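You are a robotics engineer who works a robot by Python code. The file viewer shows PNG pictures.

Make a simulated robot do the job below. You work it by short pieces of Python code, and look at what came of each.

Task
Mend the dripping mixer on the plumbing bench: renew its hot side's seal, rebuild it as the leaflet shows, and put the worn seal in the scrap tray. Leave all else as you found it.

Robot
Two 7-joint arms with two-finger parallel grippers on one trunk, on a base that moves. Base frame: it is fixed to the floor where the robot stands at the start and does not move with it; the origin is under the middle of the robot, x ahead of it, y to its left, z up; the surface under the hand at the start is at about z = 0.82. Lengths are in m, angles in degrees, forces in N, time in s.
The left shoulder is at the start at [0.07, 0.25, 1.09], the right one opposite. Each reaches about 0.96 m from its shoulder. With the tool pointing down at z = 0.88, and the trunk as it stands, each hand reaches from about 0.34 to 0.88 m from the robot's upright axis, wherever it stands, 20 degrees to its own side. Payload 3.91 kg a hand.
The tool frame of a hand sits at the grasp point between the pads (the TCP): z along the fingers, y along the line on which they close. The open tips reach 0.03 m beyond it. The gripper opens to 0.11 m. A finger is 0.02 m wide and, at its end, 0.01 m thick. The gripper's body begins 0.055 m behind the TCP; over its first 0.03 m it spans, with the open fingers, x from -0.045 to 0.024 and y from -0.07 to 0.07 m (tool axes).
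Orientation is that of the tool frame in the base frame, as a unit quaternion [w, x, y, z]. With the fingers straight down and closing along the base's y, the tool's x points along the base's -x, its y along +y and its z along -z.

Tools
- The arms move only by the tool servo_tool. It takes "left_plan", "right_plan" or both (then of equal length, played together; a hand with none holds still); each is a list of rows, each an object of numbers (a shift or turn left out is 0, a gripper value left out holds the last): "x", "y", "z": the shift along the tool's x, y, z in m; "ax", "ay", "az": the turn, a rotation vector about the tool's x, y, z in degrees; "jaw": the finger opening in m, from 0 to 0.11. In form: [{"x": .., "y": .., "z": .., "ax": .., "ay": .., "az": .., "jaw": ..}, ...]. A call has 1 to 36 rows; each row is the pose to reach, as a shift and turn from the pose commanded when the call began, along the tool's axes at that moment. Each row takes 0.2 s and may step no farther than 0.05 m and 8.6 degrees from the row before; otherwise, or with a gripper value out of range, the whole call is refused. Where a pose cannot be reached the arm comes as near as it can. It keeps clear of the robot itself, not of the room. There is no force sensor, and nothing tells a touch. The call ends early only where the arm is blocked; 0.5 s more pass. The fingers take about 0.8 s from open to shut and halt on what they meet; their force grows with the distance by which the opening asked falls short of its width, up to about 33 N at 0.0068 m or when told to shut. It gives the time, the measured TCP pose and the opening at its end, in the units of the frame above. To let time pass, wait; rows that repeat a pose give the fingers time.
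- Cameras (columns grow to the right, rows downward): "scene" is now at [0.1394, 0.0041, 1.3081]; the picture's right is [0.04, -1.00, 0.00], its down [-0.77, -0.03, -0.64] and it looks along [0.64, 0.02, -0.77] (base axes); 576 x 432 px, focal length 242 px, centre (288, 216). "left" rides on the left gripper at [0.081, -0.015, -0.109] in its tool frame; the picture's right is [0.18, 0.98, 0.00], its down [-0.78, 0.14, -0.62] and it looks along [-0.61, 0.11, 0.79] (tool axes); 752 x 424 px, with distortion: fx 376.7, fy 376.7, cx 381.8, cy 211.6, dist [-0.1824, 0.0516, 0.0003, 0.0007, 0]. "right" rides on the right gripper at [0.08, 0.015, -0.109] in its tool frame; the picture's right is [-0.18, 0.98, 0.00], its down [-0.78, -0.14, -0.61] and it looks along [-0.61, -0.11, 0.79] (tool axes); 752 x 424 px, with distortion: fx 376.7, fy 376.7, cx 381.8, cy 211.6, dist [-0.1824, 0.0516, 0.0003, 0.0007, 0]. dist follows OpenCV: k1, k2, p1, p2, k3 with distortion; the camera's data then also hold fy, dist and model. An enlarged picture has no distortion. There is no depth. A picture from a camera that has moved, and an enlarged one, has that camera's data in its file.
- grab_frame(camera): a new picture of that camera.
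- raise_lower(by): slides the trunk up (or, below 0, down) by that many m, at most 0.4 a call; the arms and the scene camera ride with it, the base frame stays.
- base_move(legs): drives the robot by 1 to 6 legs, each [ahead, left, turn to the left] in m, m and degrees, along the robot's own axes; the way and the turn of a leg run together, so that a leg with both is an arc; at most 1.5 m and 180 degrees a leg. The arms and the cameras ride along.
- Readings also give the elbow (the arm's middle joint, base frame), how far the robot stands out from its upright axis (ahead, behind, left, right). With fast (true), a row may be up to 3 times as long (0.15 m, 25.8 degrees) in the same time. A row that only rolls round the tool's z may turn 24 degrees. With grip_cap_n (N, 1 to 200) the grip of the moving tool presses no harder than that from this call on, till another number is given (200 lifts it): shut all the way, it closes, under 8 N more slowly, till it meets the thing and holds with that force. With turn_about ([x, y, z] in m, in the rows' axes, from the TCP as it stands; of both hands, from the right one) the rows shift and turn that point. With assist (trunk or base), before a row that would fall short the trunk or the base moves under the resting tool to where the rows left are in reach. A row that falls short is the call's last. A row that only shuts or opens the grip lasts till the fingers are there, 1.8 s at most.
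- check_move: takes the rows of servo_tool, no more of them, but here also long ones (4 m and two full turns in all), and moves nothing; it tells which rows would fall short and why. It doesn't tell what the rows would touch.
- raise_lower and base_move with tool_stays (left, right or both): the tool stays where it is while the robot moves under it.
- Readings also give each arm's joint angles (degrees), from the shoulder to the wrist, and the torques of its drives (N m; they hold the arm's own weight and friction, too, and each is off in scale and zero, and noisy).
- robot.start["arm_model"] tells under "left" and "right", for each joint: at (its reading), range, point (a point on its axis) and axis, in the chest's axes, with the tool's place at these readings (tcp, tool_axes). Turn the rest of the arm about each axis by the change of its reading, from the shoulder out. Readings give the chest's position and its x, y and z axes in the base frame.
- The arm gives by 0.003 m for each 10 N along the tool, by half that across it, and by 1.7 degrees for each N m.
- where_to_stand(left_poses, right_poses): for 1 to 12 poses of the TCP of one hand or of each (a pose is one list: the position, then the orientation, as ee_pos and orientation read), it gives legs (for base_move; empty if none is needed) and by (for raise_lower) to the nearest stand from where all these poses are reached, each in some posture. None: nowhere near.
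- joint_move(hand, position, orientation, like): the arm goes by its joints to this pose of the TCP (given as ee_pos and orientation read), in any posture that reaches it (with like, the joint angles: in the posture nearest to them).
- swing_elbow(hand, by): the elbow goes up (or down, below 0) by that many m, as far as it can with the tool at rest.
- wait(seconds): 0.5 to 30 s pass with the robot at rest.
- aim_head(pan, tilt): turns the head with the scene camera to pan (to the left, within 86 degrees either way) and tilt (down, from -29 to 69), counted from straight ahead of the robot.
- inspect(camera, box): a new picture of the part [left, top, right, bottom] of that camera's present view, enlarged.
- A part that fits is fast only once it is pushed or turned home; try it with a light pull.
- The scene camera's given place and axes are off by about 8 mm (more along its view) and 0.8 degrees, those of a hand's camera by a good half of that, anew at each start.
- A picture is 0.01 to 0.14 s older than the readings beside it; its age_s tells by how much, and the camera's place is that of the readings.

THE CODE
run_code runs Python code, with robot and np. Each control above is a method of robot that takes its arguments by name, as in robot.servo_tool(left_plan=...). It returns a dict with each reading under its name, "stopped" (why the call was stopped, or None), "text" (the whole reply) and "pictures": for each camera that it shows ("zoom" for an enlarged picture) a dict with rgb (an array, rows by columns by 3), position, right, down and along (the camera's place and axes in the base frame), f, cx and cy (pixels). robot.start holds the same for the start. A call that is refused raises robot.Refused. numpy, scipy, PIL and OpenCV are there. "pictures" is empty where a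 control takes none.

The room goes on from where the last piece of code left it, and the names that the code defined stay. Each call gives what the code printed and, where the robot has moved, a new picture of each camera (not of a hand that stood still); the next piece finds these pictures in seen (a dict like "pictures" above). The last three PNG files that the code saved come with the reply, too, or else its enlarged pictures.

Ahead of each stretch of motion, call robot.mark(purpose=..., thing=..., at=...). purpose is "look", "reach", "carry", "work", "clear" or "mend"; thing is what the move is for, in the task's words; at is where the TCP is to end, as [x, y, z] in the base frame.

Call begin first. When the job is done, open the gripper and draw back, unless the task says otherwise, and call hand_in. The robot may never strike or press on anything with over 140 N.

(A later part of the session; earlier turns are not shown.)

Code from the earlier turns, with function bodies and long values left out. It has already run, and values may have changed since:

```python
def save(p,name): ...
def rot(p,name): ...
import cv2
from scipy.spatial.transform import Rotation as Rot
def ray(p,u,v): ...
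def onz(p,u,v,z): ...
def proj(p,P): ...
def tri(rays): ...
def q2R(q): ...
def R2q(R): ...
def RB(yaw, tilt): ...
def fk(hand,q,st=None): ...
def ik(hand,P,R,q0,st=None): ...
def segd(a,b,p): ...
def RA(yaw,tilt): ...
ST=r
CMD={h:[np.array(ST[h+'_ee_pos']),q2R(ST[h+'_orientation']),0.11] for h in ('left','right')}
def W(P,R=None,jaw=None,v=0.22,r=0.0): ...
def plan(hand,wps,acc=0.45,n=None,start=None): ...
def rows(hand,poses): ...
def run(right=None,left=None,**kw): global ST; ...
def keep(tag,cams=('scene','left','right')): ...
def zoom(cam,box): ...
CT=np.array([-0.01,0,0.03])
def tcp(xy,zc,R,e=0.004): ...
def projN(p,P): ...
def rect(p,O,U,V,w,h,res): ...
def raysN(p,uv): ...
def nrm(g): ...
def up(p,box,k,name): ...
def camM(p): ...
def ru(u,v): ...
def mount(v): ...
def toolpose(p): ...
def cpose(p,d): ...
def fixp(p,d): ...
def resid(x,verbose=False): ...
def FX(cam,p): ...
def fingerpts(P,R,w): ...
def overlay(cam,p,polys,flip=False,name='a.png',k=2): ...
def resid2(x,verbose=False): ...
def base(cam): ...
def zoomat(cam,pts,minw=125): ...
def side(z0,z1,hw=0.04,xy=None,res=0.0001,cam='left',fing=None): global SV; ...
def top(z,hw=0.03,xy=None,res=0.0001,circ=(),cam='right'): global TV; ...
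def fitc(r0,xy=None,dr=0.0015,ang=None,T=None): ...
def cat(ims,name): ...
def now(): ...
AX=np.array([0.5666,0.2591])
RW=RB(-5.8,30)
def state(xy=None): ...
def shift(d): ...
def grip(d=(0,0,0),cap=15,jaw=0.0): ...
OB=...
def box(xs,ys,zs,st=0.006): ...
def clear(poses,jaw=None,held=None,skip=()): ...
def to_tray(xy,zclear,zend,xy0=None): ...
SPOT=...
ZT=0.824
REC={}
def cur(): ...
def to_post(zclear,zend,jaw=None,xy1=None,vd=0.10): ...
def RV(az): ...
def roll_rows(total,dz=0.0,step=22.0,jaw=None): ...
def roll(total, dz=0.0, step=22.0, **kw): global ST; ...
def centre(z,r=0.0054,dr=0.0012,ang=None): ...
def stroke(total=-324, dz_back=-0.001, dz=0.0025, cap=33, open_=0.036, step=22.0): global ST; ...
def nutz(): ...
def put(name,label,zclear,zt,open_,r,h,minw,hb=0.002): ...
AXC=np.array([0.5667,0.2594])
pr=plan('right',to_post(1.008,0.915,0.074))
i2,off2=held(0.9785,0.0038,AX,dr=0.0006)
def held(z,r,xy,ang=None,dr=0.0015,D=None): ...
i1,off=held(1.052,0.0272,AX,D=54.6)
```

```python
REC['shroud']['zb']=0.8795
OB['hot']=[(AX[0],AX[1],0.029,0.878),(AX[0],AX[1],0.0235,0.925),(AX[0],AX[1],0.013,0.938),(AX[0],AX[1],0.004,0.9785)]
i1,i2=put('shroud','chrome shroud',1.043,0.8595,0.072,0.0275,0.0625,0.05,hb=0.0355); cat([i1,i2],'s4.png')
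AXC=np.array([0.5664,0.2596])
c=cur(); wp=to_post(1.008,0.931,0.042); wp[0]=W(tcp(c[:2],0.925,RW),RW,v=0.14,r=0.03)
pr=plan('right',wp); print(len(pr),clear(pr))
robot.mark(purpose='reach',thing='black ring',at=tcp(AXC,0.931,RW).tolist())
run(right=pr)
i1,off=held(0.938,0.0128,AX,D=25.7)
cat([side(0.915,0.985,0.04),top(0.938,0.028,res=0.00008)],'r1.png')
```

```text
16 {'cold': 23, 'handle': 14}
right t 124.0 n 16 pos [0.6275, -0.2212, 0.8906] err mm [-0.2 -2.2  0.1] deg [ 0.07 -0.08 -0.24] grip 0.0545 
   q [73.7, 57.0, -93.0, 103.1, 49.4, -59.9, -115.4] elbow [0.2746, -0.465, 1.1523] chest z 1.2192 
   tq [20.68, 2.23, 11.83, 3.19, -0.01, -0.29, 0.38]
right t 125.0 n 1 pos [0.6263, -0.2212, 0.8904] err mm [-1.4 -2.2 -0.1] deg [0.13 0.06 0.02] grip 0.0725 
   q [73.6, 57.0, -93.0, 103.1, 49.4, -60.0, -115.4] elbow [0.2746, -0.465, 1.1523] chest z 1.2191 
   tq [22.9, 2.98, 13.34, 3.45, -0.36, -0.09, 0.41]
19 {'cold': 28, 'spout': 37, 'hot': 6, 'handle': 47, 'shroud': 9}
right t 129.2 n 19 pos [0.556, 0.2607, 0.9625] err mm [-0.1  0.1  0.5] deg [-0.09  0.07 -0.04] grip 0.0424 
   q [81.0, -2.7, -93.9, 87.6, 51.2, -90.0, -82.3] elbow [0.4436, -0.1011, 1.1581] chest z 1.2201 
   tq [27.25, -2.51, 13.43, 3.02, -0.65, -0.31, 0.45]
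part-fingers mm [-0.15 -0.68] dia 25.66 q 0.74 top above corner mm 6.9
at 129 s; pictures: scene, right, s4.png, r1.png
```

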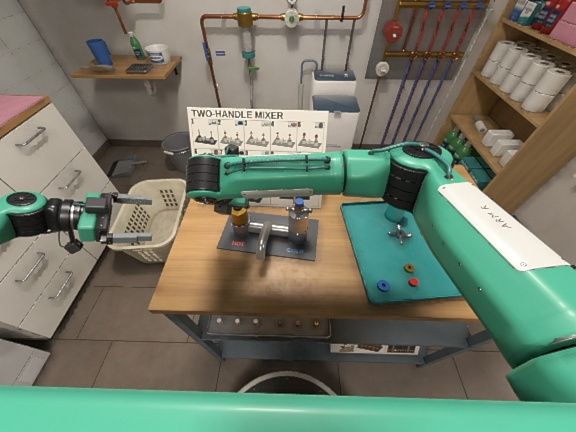

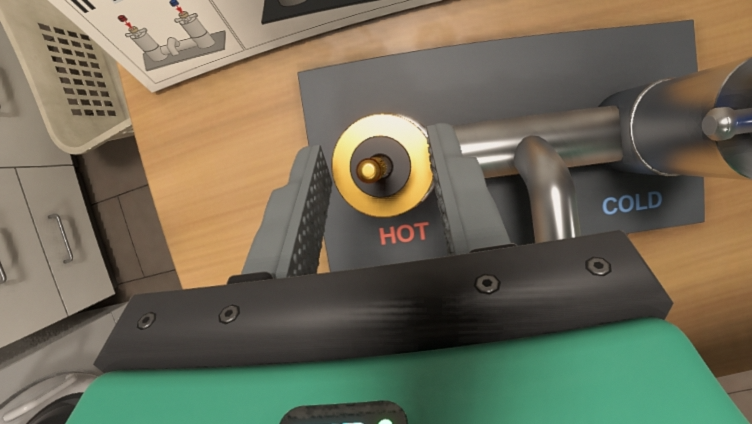

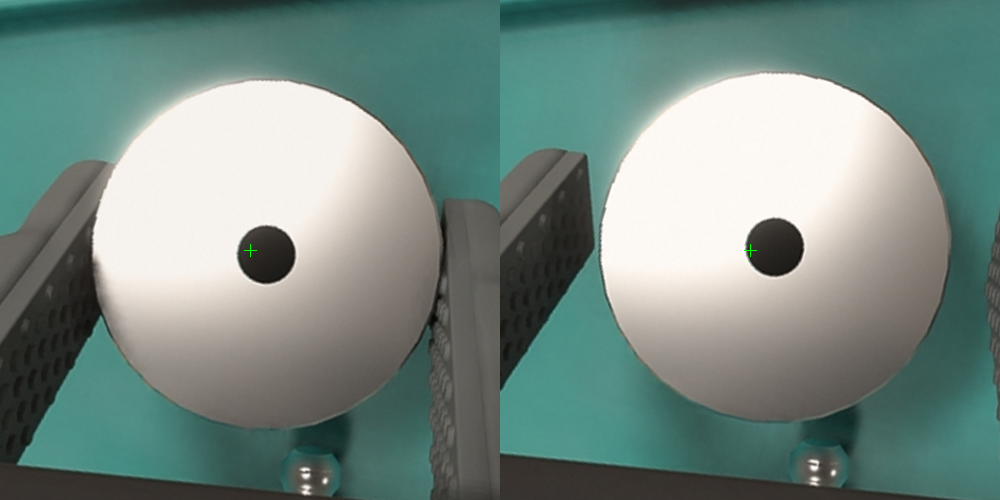

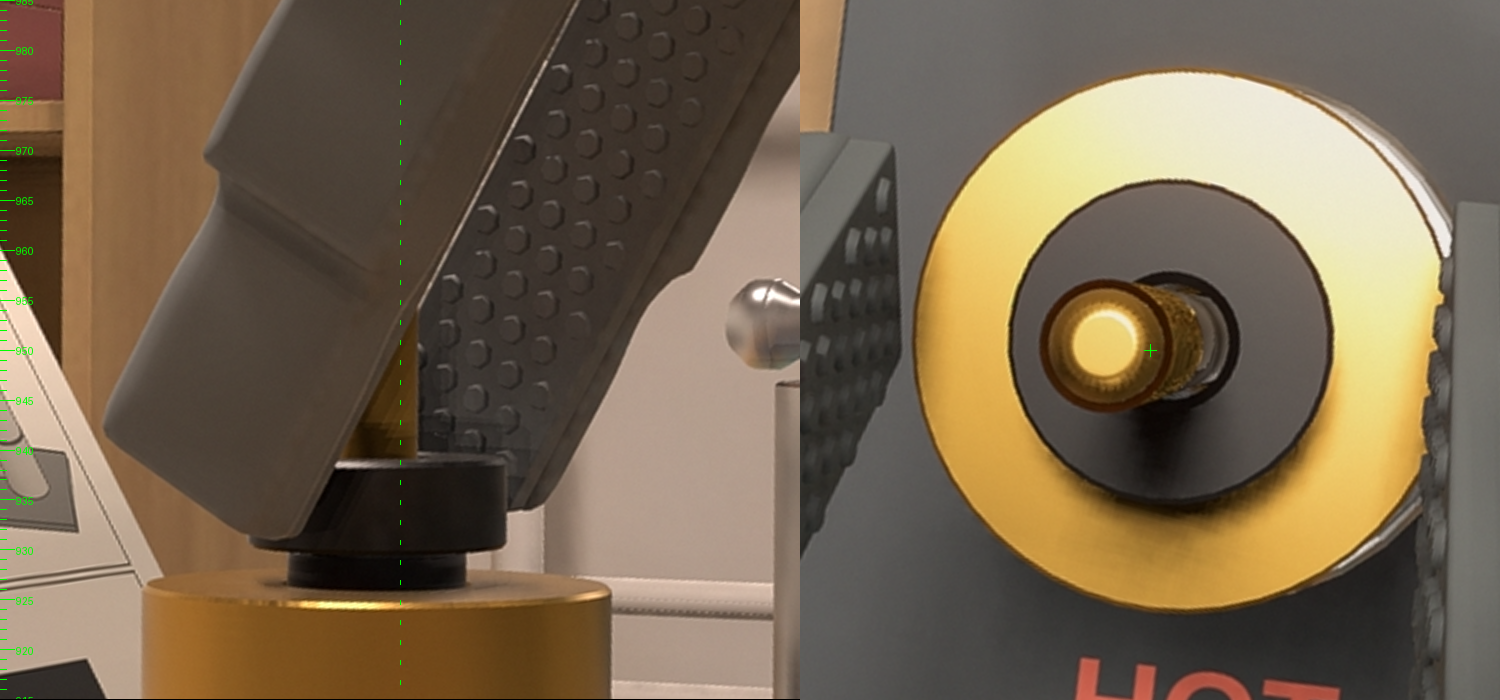

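```python
robot.mark(purpose='work',thing='black ring: slide it off the stem',at=shift([0,0,0.06]).tolist())
grip([-0.0001,-0.0005,-0.001],cap=20); REC['ring']=dict(g=cur(),zb=0.929); print(cur())
run(right=plan('right',[W(shift([0,0,0.06]),v=0.05)]))
i1,off=held(0.998,0.0128,AX,D=25.7)
cat([side(0.915,1.005,0.035,res=0.000125),top(0.998,0.025,res=0.00007)],'r2.png')
```

```text
right t 130.9 n 2 pos [0.5568, 0.2597, 0.9609] err mm [ 0.8 -0.4 -0.1] deg [-0.05  0.29 -0.15] grip 0.0248 
   q [80.9, -2.5, -93.8, 87.6, 51.3, -89.9, -82.4] elbow [0.4428, -0.1031, 1.1551] chest z 1.2201 
   tq [27.14, -2.15, 13.36, 3.09, -0.64, -0.27, 0.43]
[0.5663 0.2591 0.93  ]
right t 132.8 n 7 pos [0.5573, 0.2594, 1.0215] err mm [ 1.3 -0.7  0.5] deg [-0.05  0.29 -0.15] grip 0.0248 
   q [85.1, -2.3, -89.6, 89.1, 55.3, -94.0, -84.0] elbow [0.4474, -0.1032, 1.186] chest z 1.2201 
   tq [27.46, -1.72, 13.64, 2.6, -0.64, -0.35, 0.41]
part-fingers mm [-0.57 -0.13] dia 25.92 q 0.69 top above corner mm 9.5
at 133 s; pictures: scene, right, r2.png
```

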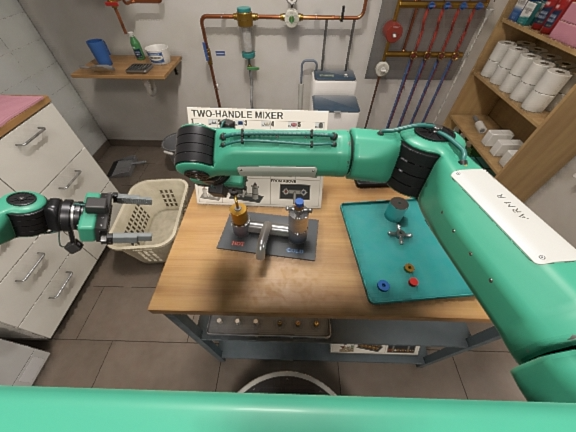

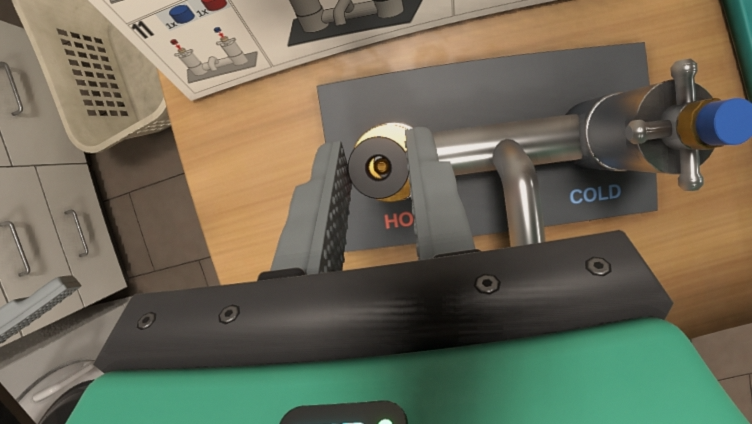

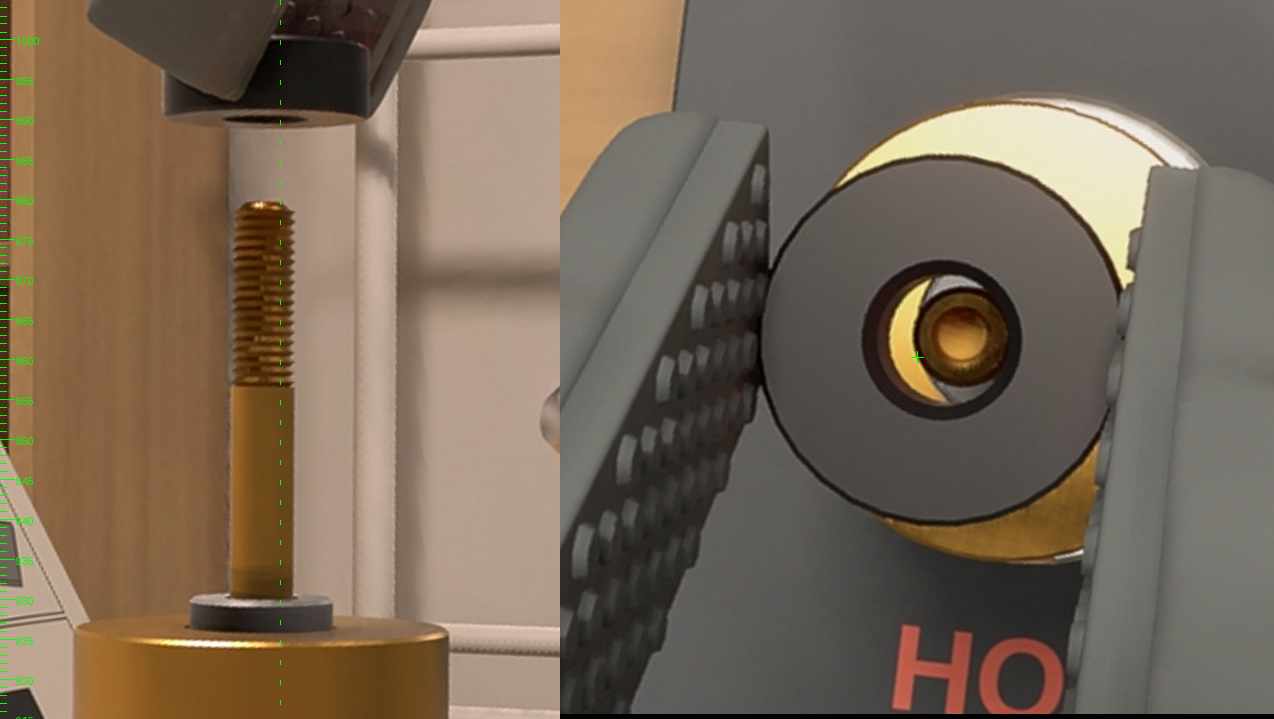

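```python
OB['hot']=[(AX[0],AX[1],0.029,0.878),(AX[0],AX[1],0.0235,0.925),(AX[0],AX[1],0.009,0.929),(AX[0],AX[1],0.004,0.9785)]
i1,i2=put('ring','black ring',1.01,0.8253,0.042,0.013,0.009,0.023); cat([i1,i2],'r3.png')
AXC=np.array([0.5663,0.2594])
pr=plan('right',to_post(1.008,0.903,0.064)); print(len(pr),clear(pr))
robot.mark(purpose='reach',thing='brass sleeve',at=tcp(AXC,0.903,RW).tolist())
run(right=pr)
i1,off=held(0.925,0.0232,AX,D=46.5)
cat([side(0.87,0.99,0.05,res=0.00016),top(0.925,0.035,res=0.0001)],'b1.png')
```

```text
16 {'cold': 23, 'hot': 17, 'cap': 44, 'new': 49, 'nut': 17, 'handle': 21}
right t 136.4 n 16 pos [0.4781, -0.2155, 0.8567] err mm [-1.6 -1.5  0.4] deg [-0.09  0.18 -0.04] grip 0.0248 
   q [65.8, 67.9, -98.4, 124.5, 32.3, -62.2, -99.3] elbow [0.2042, -0.5021, 1.1535] chest z 1.2249 
   tq [14.51, 4.45, 10.05, 4.37, -0.28, -0.1, 0.49]
right t 137.5 n 1 pos [0.4785, -0.2153, 0.8556] err mm [-1.2 -1.3 -0.7] deg [-0.16  0.29 -0.18] grip 0.0417 
   q [65.8, 67.7, -98.5, 124.4, 32.3, -62.2, -99.3] elbow [0.2062, -0.5011, 1.1527] chest z 1.2249 
   tq [15.85, 4.0, 10.83, 4.4, -0.48, -0.06, 0.44]
20 {'cold': 21, 'spout': 17, 'hot': 8, 'cap': 47, 'nut': 23, 'handle': 23, 'ring': 8}
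right t 142.5 n 20 pos [0.5561, 0.2583, 0.9357] err mm [ 0.1 -2.1  1.7] deg [-0.19  0.29 -0.07] grip 0.0637 
   q [76.7, -2.5, -93.9, 86.3, 47.1, -89.3, -83.1] elbow [0.4364, -0.1031, 1.1318] chest z 1.2253 
   tq [27.37, -2.86, 13.22, 3.64, -0.55, -0.37, 0.43]
part-fingers mm [-0.58  1.27] dia 47.06 q 0.91 top above corner mm 22.2
at 143 s; pictures: scene, right, r3.png, b1.png
```

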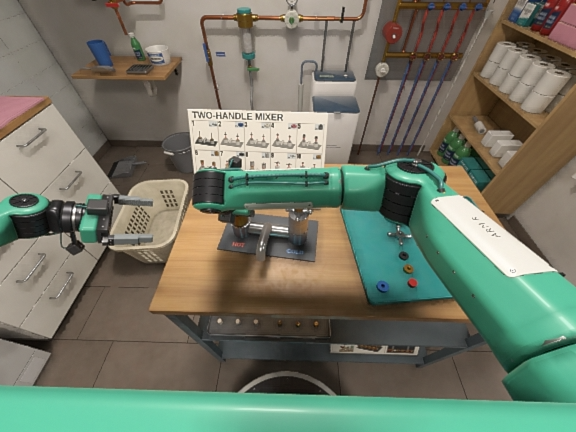

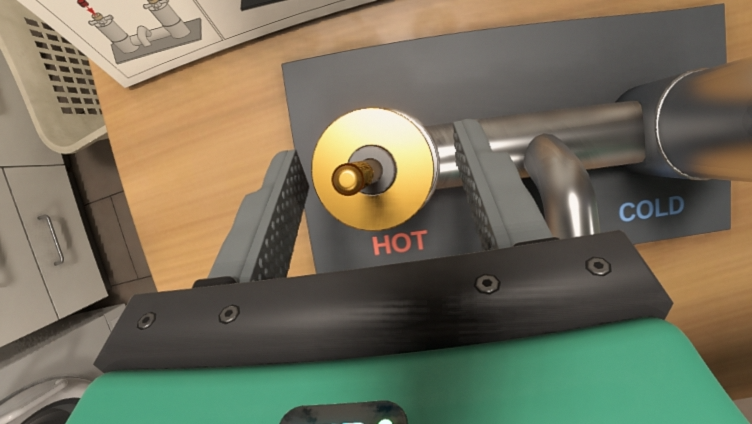

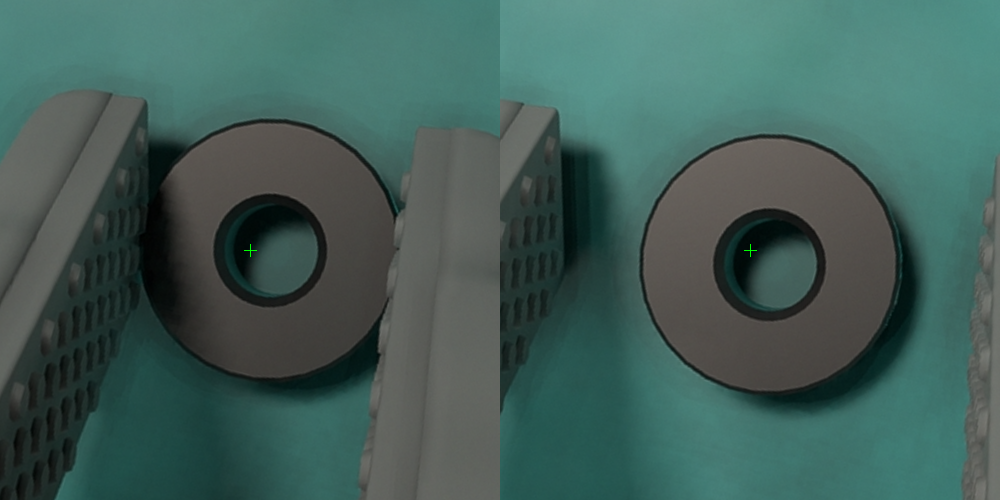

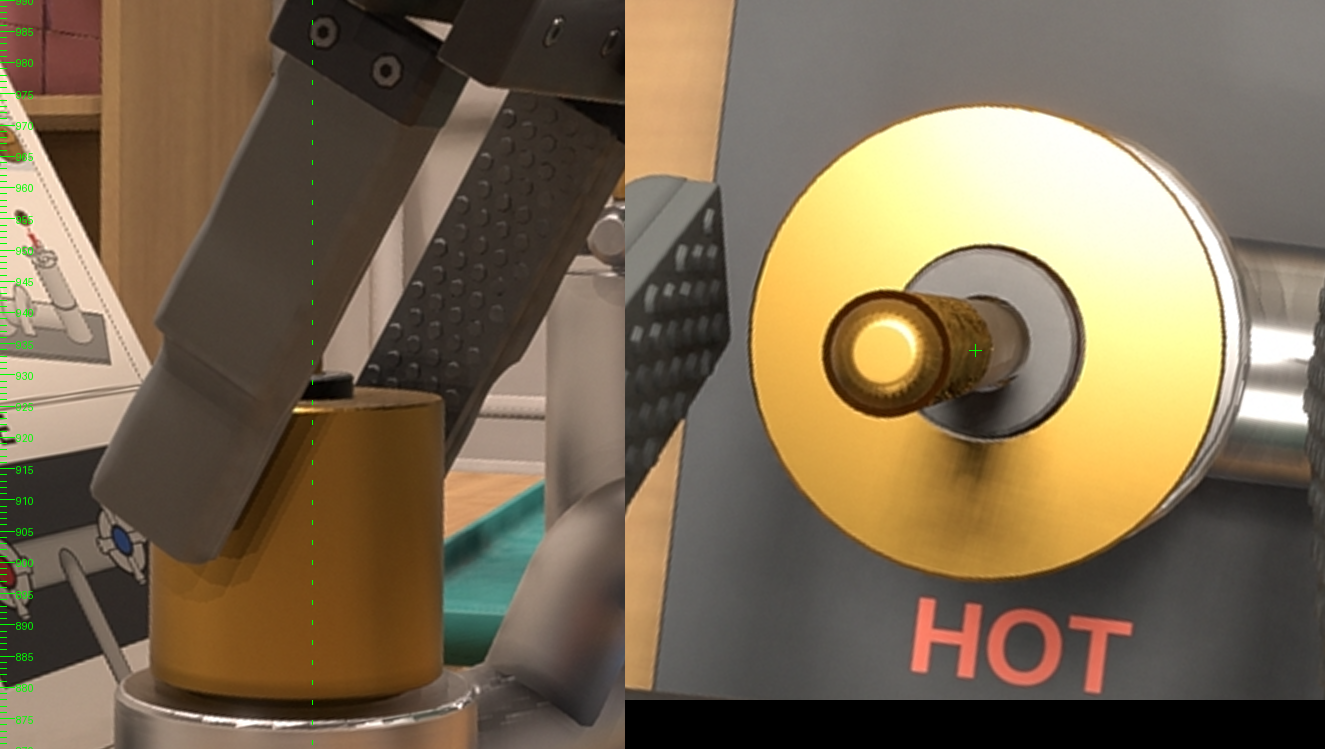

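```python
def pull(name,label,d,zb,total,cap=25):
    robot.mark(purpose='work',thing=label+': slide it off the stem',at=shift([0,0,total]).tolist())
    r0=grip(d,cap=cap); REC[name]=dict(g=cur(),zb=zb); print(cur())
    r=run(right=plan('right',[W(shift([0,0,0.005]),v=0.03)]))
    if r['right_joint torques'][0]-r0['right_joint torques'][0]>3.2: print('HELD'); return False
    run(right=plan('right',[W(shift([0,0,total-0.005]),v=0.05)])); return True
ok=pull('sleeve','brass sleeve',[-0.0004,0.0011,0],0.8813,0.107)
i1,off=held(cur()[2]+0.022,0.0232,AX,D=46.5)
cat([side(0.955,1.005,0.035),side(0.865,0.935,0.035)],'b2.png')
```

```text
right t 143.6 n 2 pos [0.5552, 0.2607, 0.9341] err mm [-0.4 -0.8  0.1] deg [ 0.01 -0.05 -0.01] grip 0.0468 
   q [76.7, -2.6, -94.0, 86.4, 46.9, -89.2, -82.8] elbow [0.4356, -0.1045, 1.131] chest z 1.2253 
   tq [26.79, -3.27, 12.98, 3.52, -0.55, -0.7, 0.47]
[0.5659 0.2605 0.903 ]
right t 144.2 n 2 pos [0.5553, 0.2607, 0.9342] err mm [-0.3 -0.8 -4.8] deg [-0.08  0.29 -0.04] grip 0.0468 
   q [76.7, -2.6, -93.8, 86.5, 47.2, -89.3, -82.9] elbow [0.4422, -0.1027, 1.1326] chest z 1.226 
   tq [34.65, -2.79, 19.14, 3.72, -2.37, -0.81, 0.32]
HELD
part-fingers mm [ 0.55 -0.21] dia 45.46 q 0.93 top above corner mm 22.3
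at 144 s; pictures: scene, right, b2.png
```

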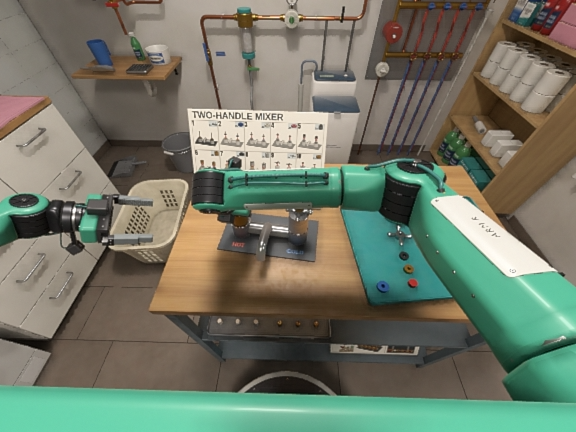

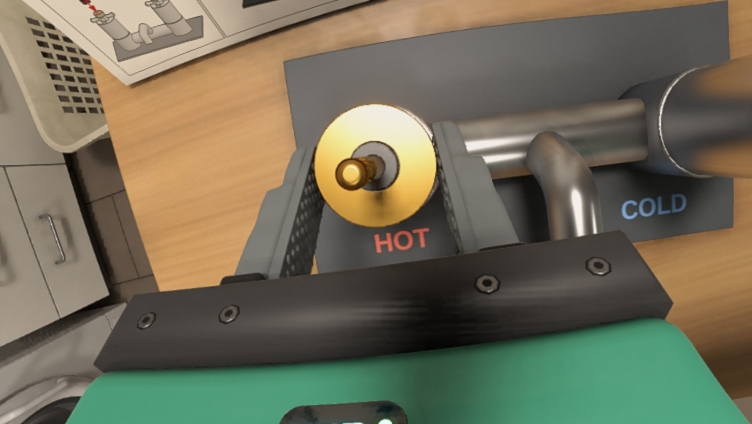

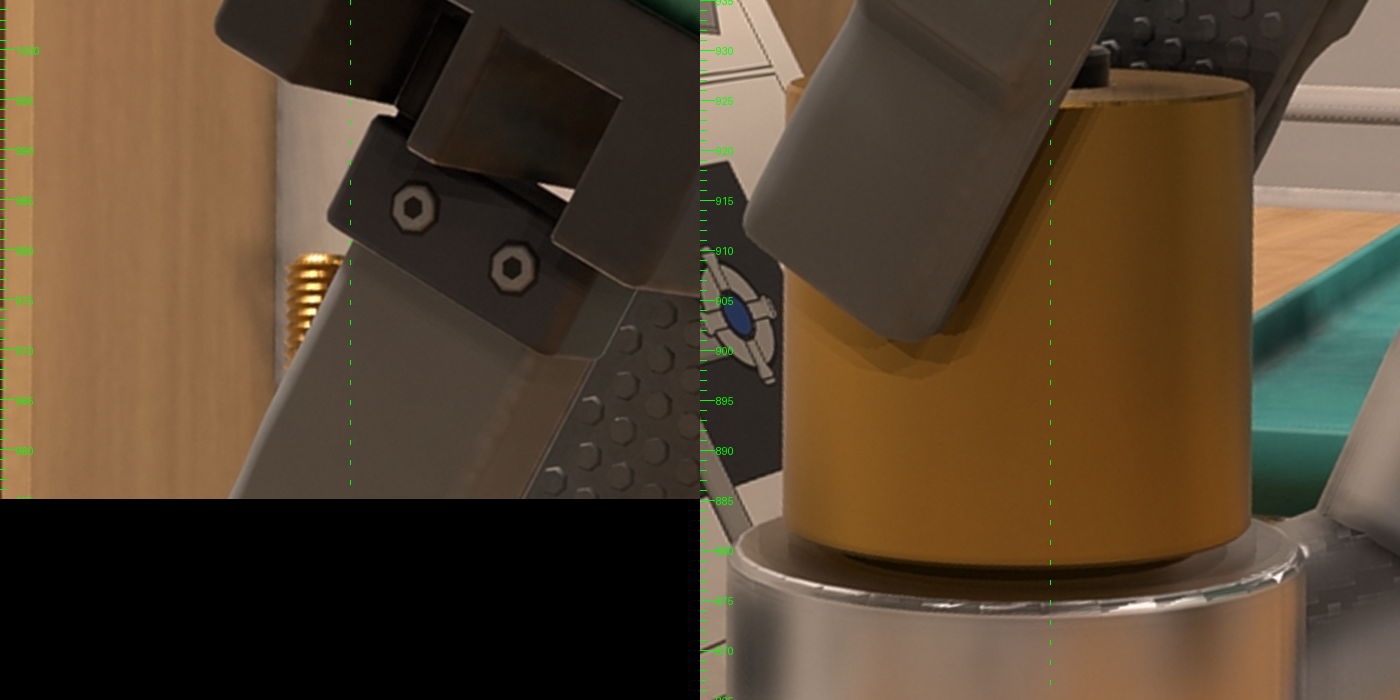

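```python
AXV=np.array([0.5660,0.2595])
robot.mark(purpose='reach',thing='brass sleeve: upright grip to unscrew it',at=[*AXV,0.938])
P,R,j=CMD['right']; st=(P-[0,0,0.005],R,0.062)
pr=[(st[0],R,0.0),st]+plan('right',[W(tcp(AXV,0.909,RB(-14,15),e=0.007),RB(-14,15)),W([*AXV,0.938],RV(-22))],start=st)
cl=clear(pr[1:],0.062); print(len(pr),cl); ck=robot.check_move(right_plan=rows('right',pr))['text']; print(ck)
if 'every row' in ck and min(cl.values())>=5:
    run(right=pr)
    i1,e1=centre(0.925,0.009,0.001)
    top(0.925,0.032); print(fitc(0.0234))
    roll(248,step=23)
    P,R=toolpose(base('right')); i2=top(0.925,0.032); c,d,q=fitc(0.0234); print(c,d,q,'part-axis',(c-P[:2])*1000,P[2])
    cat([side(0.87,1.0,0.05,res=0.00016),i2],'b3.png')
```

```text
9 {'cold': 48, 'spout': 19, 'hot': 6}
every row is in reach
right t 146.8 n 9 pos [0.566, 0.2599, 0.9387] err mm [0.  0.4 0.7] deg [-0.32  0.18  0.21] grip 0.0617 
   q [72.4, -4.6, -79.6, 69.7, 69.3, -94.6, -86.3] elbow [0.4304, -0.0868, 1.1083] chest z 1.2257 
   tq [28.6, -3.54, 11.57, 4.49, -0.14, -0.3, 0.47]
part-axis mm [-0.31  1.41] tool xy [-0.81 -1.19] dia 17.87 0.33 tcp z read 0.9394
(array([0.5662, 0.2577]), 47.38, 0.73)
t 149.5 pos [0.5657, 0.2604, 0.9387] err [-0.3  0.9  0.7] [-0.08  0.08 -0.16] grip 0.0617 
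  q [61.5, -8.3, -63.1, 69.7, 51.4, -105.4, 155.8] tq [27.02, -6.6, 10.04, 6.1, -0.08, -0.36, 0.47]
[0.5666 0.2586] 47.87 0.32 part-axis [0.5492 0.8899] 0.939356857140162
at 149 s; pictures: scene, right, b3.png
```

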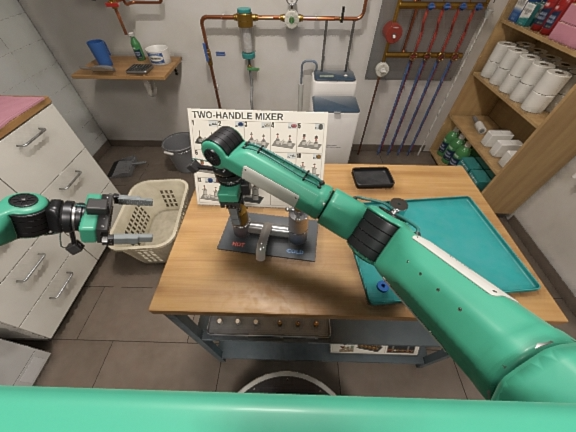

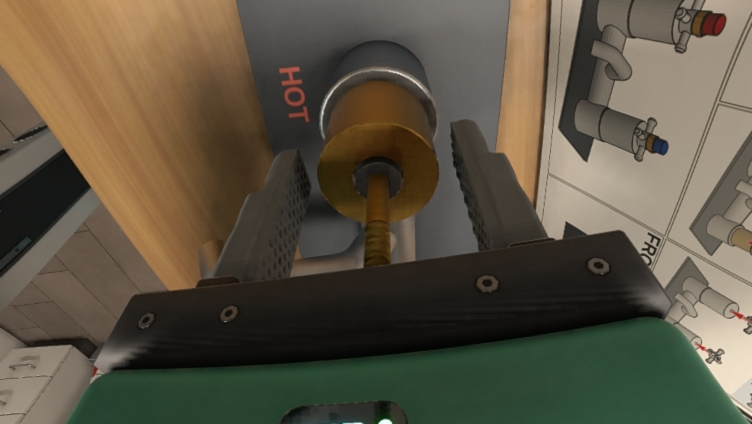

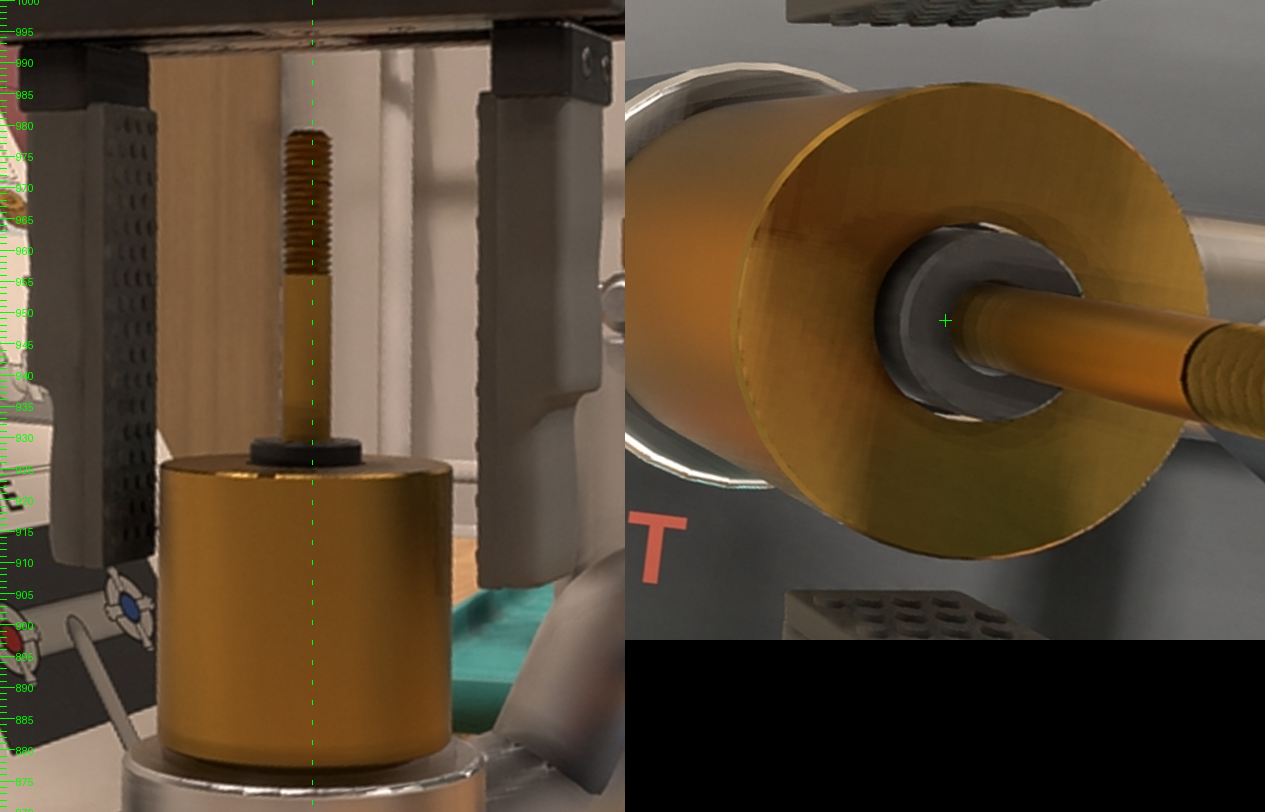

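```python
print(ST['right_elbow'],fk('right',ST['right_joint angles'],ST)[2][5])
def fore():
    pts=fk('right',ST['right_joint angles'],ST)[2]; return round(segd(pts[3],pts[5],np.array([0.551,0.105,0.984])),3)
print(fore())
P,R,j=CMD['right']; P=P+np.array([0.0003,-0.0004,0])
run(right=[(P,R,j),(P,R,0.0)],grip_cap_n=33)
s1=side(0.87,0.935,0.035)
robot.mark(purpose='work',thing='brass sleeve: unscrew it',at=P.tolist())
roll(-318,dz=0.002,step=18); print(fore())
s2=side(0.87,0.935,0.035)
cat([s1,s2],'b4.png')
```

```text
[0.3989, -0.0629, 1.0425] [0.5634 0.2589 1.1319]
0.125
right t 150.5 n 2 pos [0.5661, 0.2597, 0.9384] err mm [-0.2  0.6  0.4] deg [-0.16  0.16 -0.16] grip 0.0459 
   q [61.5, -8.2, -63.1, 69.7, 51.4, -105.4, 155.7] elbow [0.3989, -0.0629, 1.0425] chest z 1.2243 
   tq [27.56, -6.03, 9.86, 5.85, -0.01, -0.32, 0.44]
t 154.7 pos [0.567, 0.2588, 0.9389] err [ 0.7 -0.3 -1.1] [0.01 0.26 0.01] grip 0.0461 
  q [79.1, -3.8, -89.3, 69.9, 79.3, -87.4, -154.2] tq [30.83, -1.86, 13.28, 3.21, -0.38, -0.5, 0.47]
0.162
at 155 s; pictures: scene, right, b4.png
```

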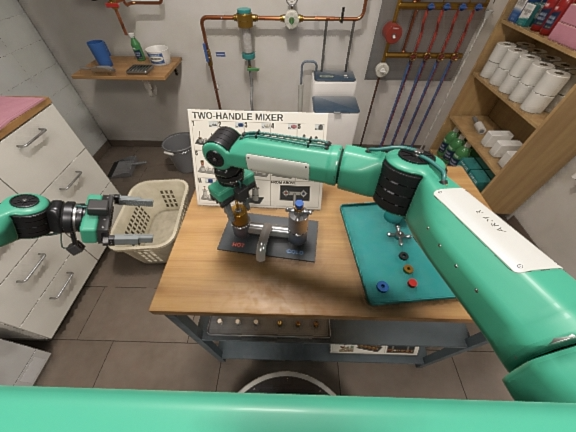

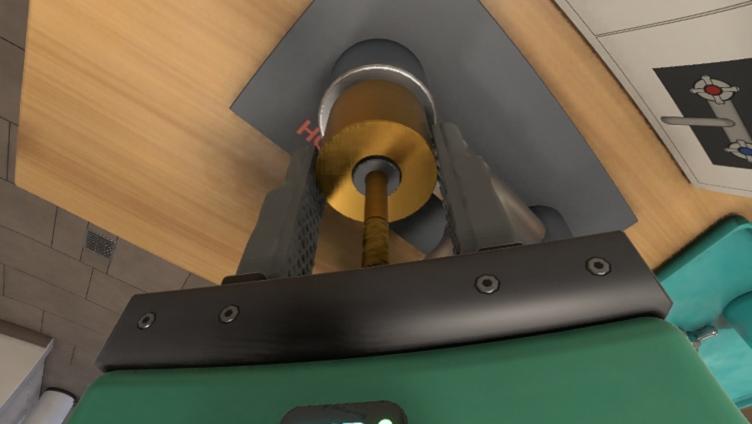

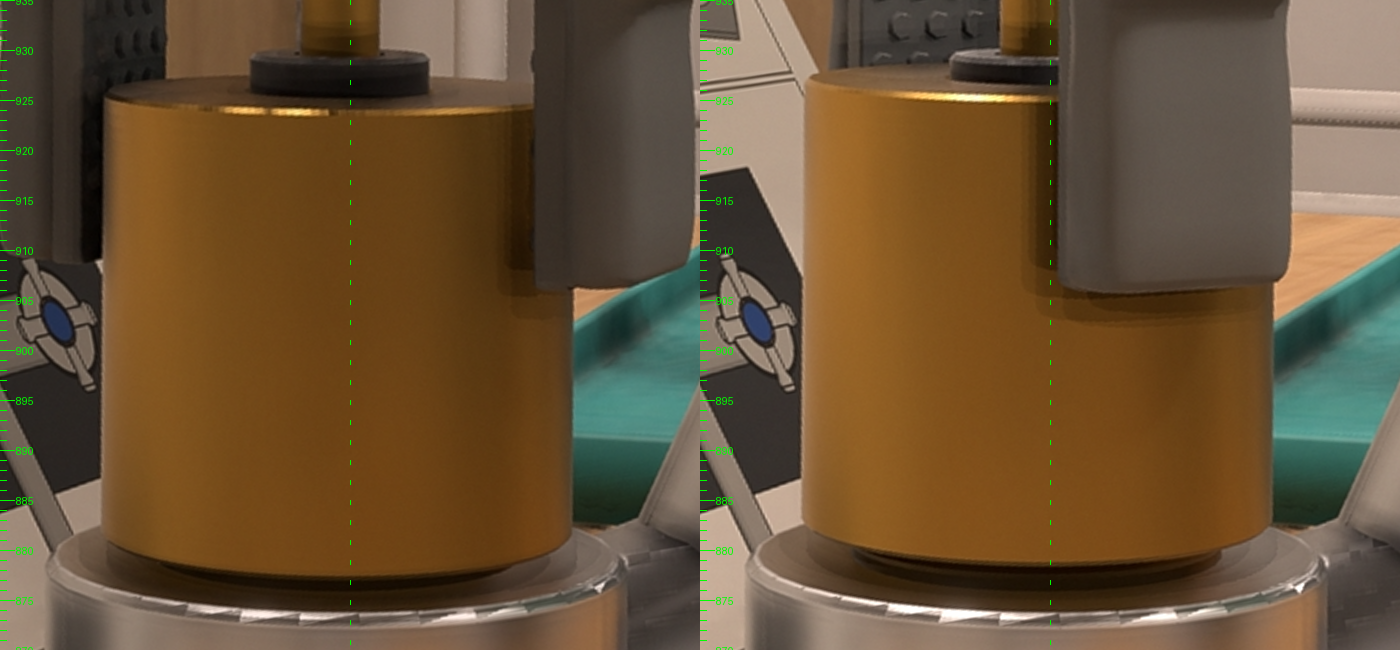

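```python
def slz():
    im=side(0.87,0.94,0.035); g=cv2.GaussianBlur(SV['raw'].astype(np.float32),(0,0),1.0)[:,280:400].mean(1)
    y=np.arange(500,640); d=g[y-2,0]-g[y+2,0]; yb=y[np.argmax(d*(g[y-6,0]>1.8*g[y-6,2])*(g[y-25,0]>80))]
    y=np.arange(650,690); yr=y[np.argmax(g[y].sum(1))]
    return im,round((yr-yb)*0.1,2),yb,yr
im,g0,a,b=slz(); print(g0,a,b); ims=[]; NS=1
for k in range(3):
    stroke(total=-318,dz_back=-0.0009,dz=0.0023,open_=0.058,step=22); NS+=1
    im,g1,a,b=slz(); ims.append(im); print(NS,'gap',g1,a,b,'fore',fore())
    if not 1.0<g1-g0<1.65 or ST['stopped']: break
    g0=g1
cat(ims,'b5.png')
```

```text
5.2 612 664
34 t 162.7 pos [0.565, 0.2589, 0.9414] err [-1.3 -0.2  0. ] [-0.14  0.31  0.01] grip 0.0461 
  q [79.5, -3.7, -89.6, 69.9, 79.9, -87.4, -154.1] tq [31.49, 0.1, 12.7, 2.64, -0.66, -0.65, 0.4]
2 gap 6.4 601 665 fore 0.163
34 t 170.7 pos [0.5663, 0.2586, 0.9418] err [ 0.  -0.5 -1. ] [-0.09  0.21  0.01] grip 0.0461 
  q [80.6, -3.7, -90.4, 70.2, 81.1, -87.0, -153.9] tq [32.77, -1.11, 14.86, 2.65, -0.58, -0.07, 0.45]
3 gap 7.7 587 664 fore 0.164
34 t 178.7 pos [0.5651, 0.2573, 0.943] err [-1.2 -1.8 -1.2] [-0.04  0.36  0.01] grip 0.0462 
  q [80.1, -3.6, -89.8, 70.3, 80.5, -87.3, -153.9] tq [31.02, -1.82, 13.16, 2.58, -0.49, -0.09, 0.47]
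4 gap 9.3 572 665 fore 0.166
at 179 s; pictures: scene, right
```

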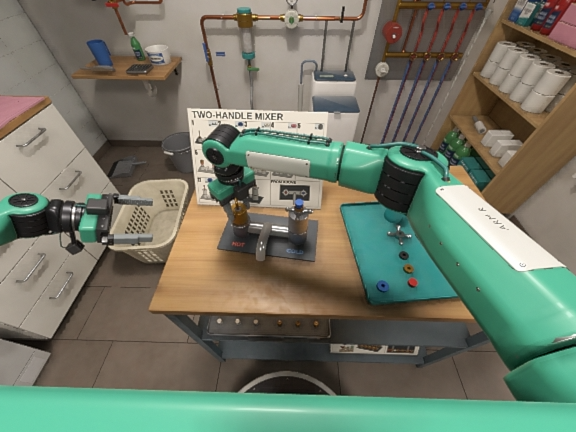

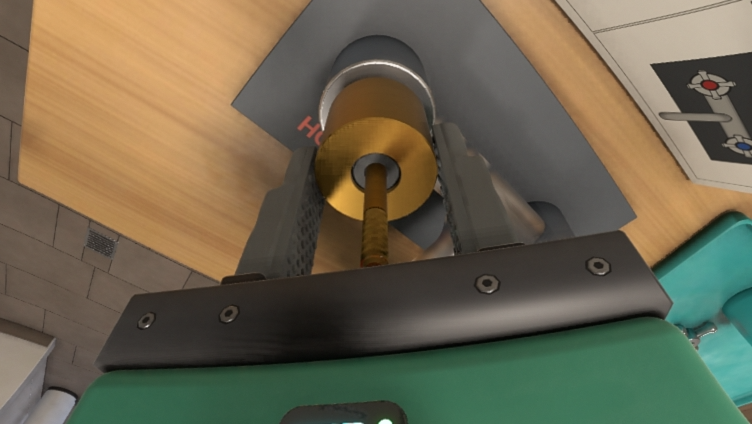

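```python
cat(ims[1:],'b5.png'); cat([top(0.9305,0.032)],'b6.png'); print(CMD['right'][0])
```

```text
[0.5663 0.2591 0.9442]
at 179 s; pictures: b5.png, b6.png
```

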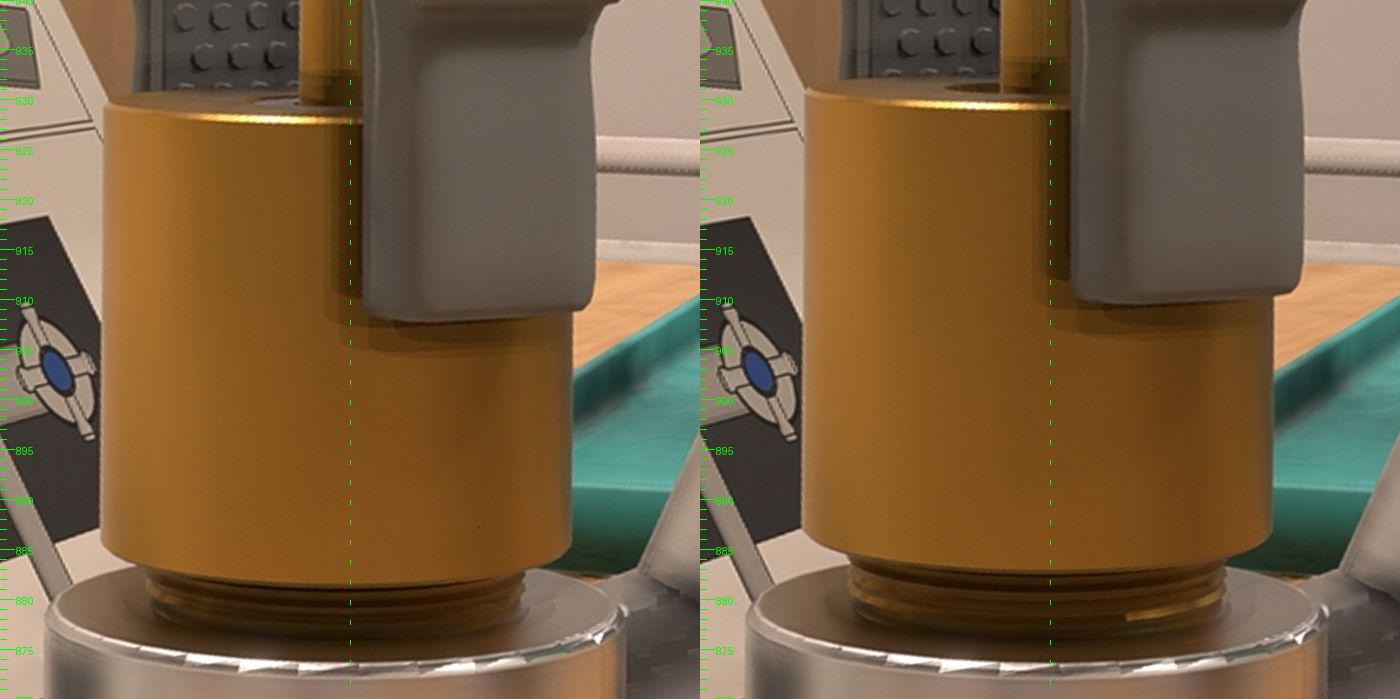

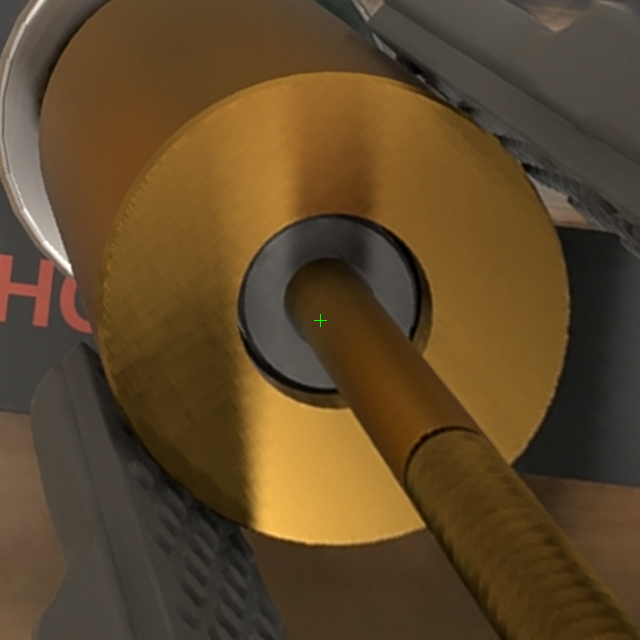

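```python
P,R,j=CMD['right']; run(right=[(P+[0,0,0.0025],R@Rot.from_euler('z',-3,degrees=True).as_matrix(),j)])
im,g1,a,b=slz(); print(g1,a,b); cat([im],'b7.png')
```

```text
right t 179.3 n 1 pos [0.5652, 0.2572, 0.9431] err mm [-1.1 -1.9 -3.6] deg [-0.04  0.36  0.34] grip 0.0462 
   q [80.2, -3.6, -89.9, 70.4, 80.6, -87.4, -157.1] elbow [0.4406, -0.095, 1.1556] chest z 1.225 
   tq [34.53, -1.88, 16.25, 2.29, -0.53, -0.12, 0.43]
9.4 570 664
at 179 s; pictures: scene, right, b7.png
```

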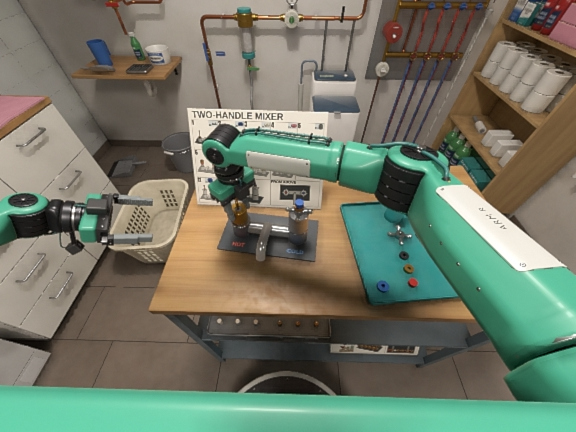

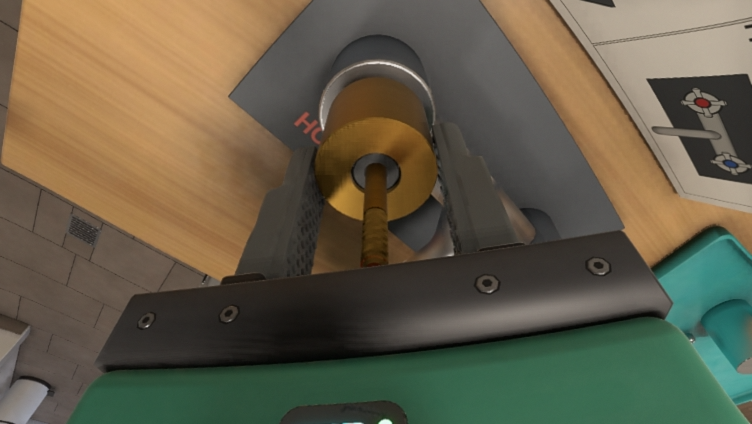

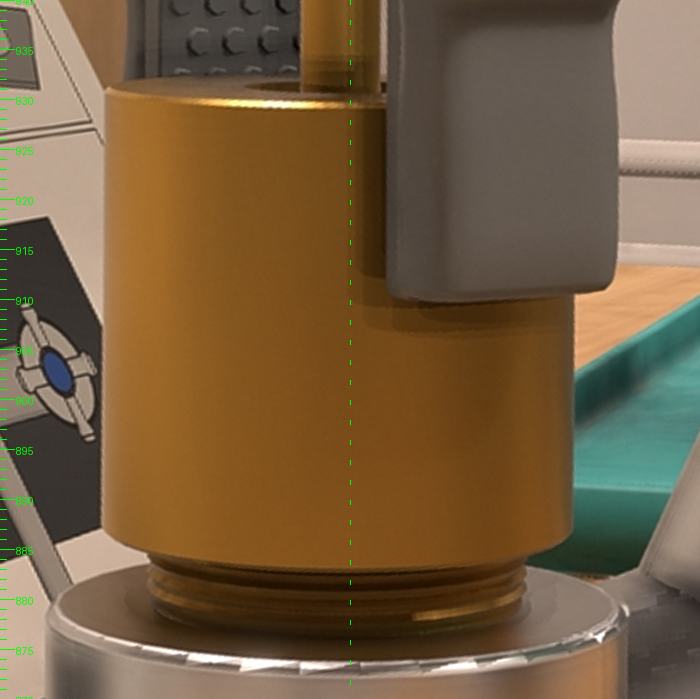

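```python
stroke(total=-316,dz_back=-0.0034,dz=0.0032,open_=0.058,step=22)
im,g1,a,b=slz(); print(g1,a,b,CMD['right'][0]); cat([im],'b7.png')
```

```text
34 t 187.4 pos [0.5656, 0.2584, 0.9473] err [-0.7 -0.7  0.8] [-0.15  0.05  0.18] grip 0.0462 
  q [80.3, -3.7, -89.9, 70.2, 80.6, -87.3, -157.1] tq [30.41, -2.06, 13.57, 3.25, -0.05, -0.3, 0.46]
12.3 541 664 [0.5663 0.2591 0.9465]
at 187 s; pictures: scene, b7.png
```

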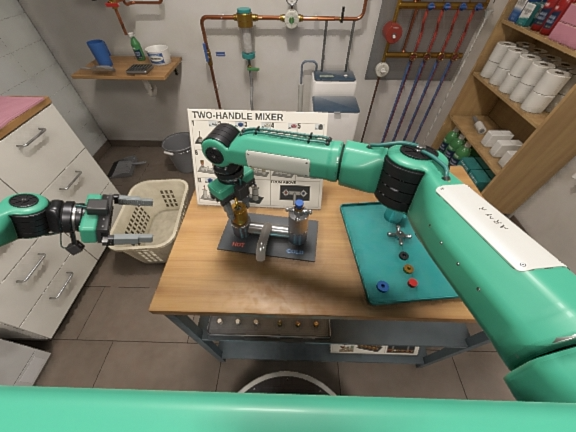

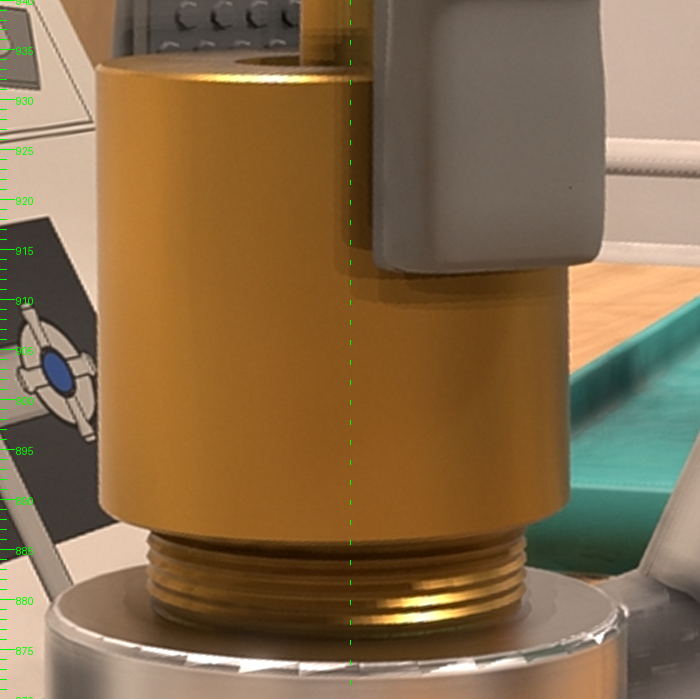

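```python
robot.mark(purpose='work',thing='brass sleeve: lift it off the stem',at=shift([0,0,0.1]).tolist())
P,R,j=CMD['right']; R1=R@Rot.from_euler('z',-3,degrees=True).as_matrix()
r=run(right=plan('right',[W(P+[-0.0004,-0.0002,0.007],R1,v=0.025)]))
if r['right_joint torques'][0]<33:
    run(right=plan('right',[W(shift([0,0,0.093]),v=0.05)]))
cat([side(0.955,1.005,0.035),side(0.865,0.935,0.035)],'b8.png')
```

```text
right t 188.4 n 4 pos [0.5667, 0.2564, 0.9543] err mm [ 0.8 -2.5  0.8] deg [-0.21  0.15 -0.25] grip 0.0462 
   q [80.9, -3.7, -89.6, 70.4, 81.0, -88.1, -159.6] elbow [0.4442, -0.0911, 1.1641] chest z 1.2254 
   tq [30.34, -2.16, 13.66, 3.15, -0.01, -0.33, 0.48]
right t 190.8 n 10 pos [0.5666, 0.2576, 1.0467] err mm [ 0.7 -1.3  0.2] deg [-0.21  0.15 -0.25] grip 0.0462 
   q [88.7, -3.4, -85.4, 71.8, 87.2, -94.2, -158.7] elbow [0.4463, -0.0992, 1.2164] chest z 1.2206 
   tq [30.43, -1.5, 13.73, 2.44, -0.04, -0.3, 0.39]
at 191 s; pictures: scene, right, b8.png
```

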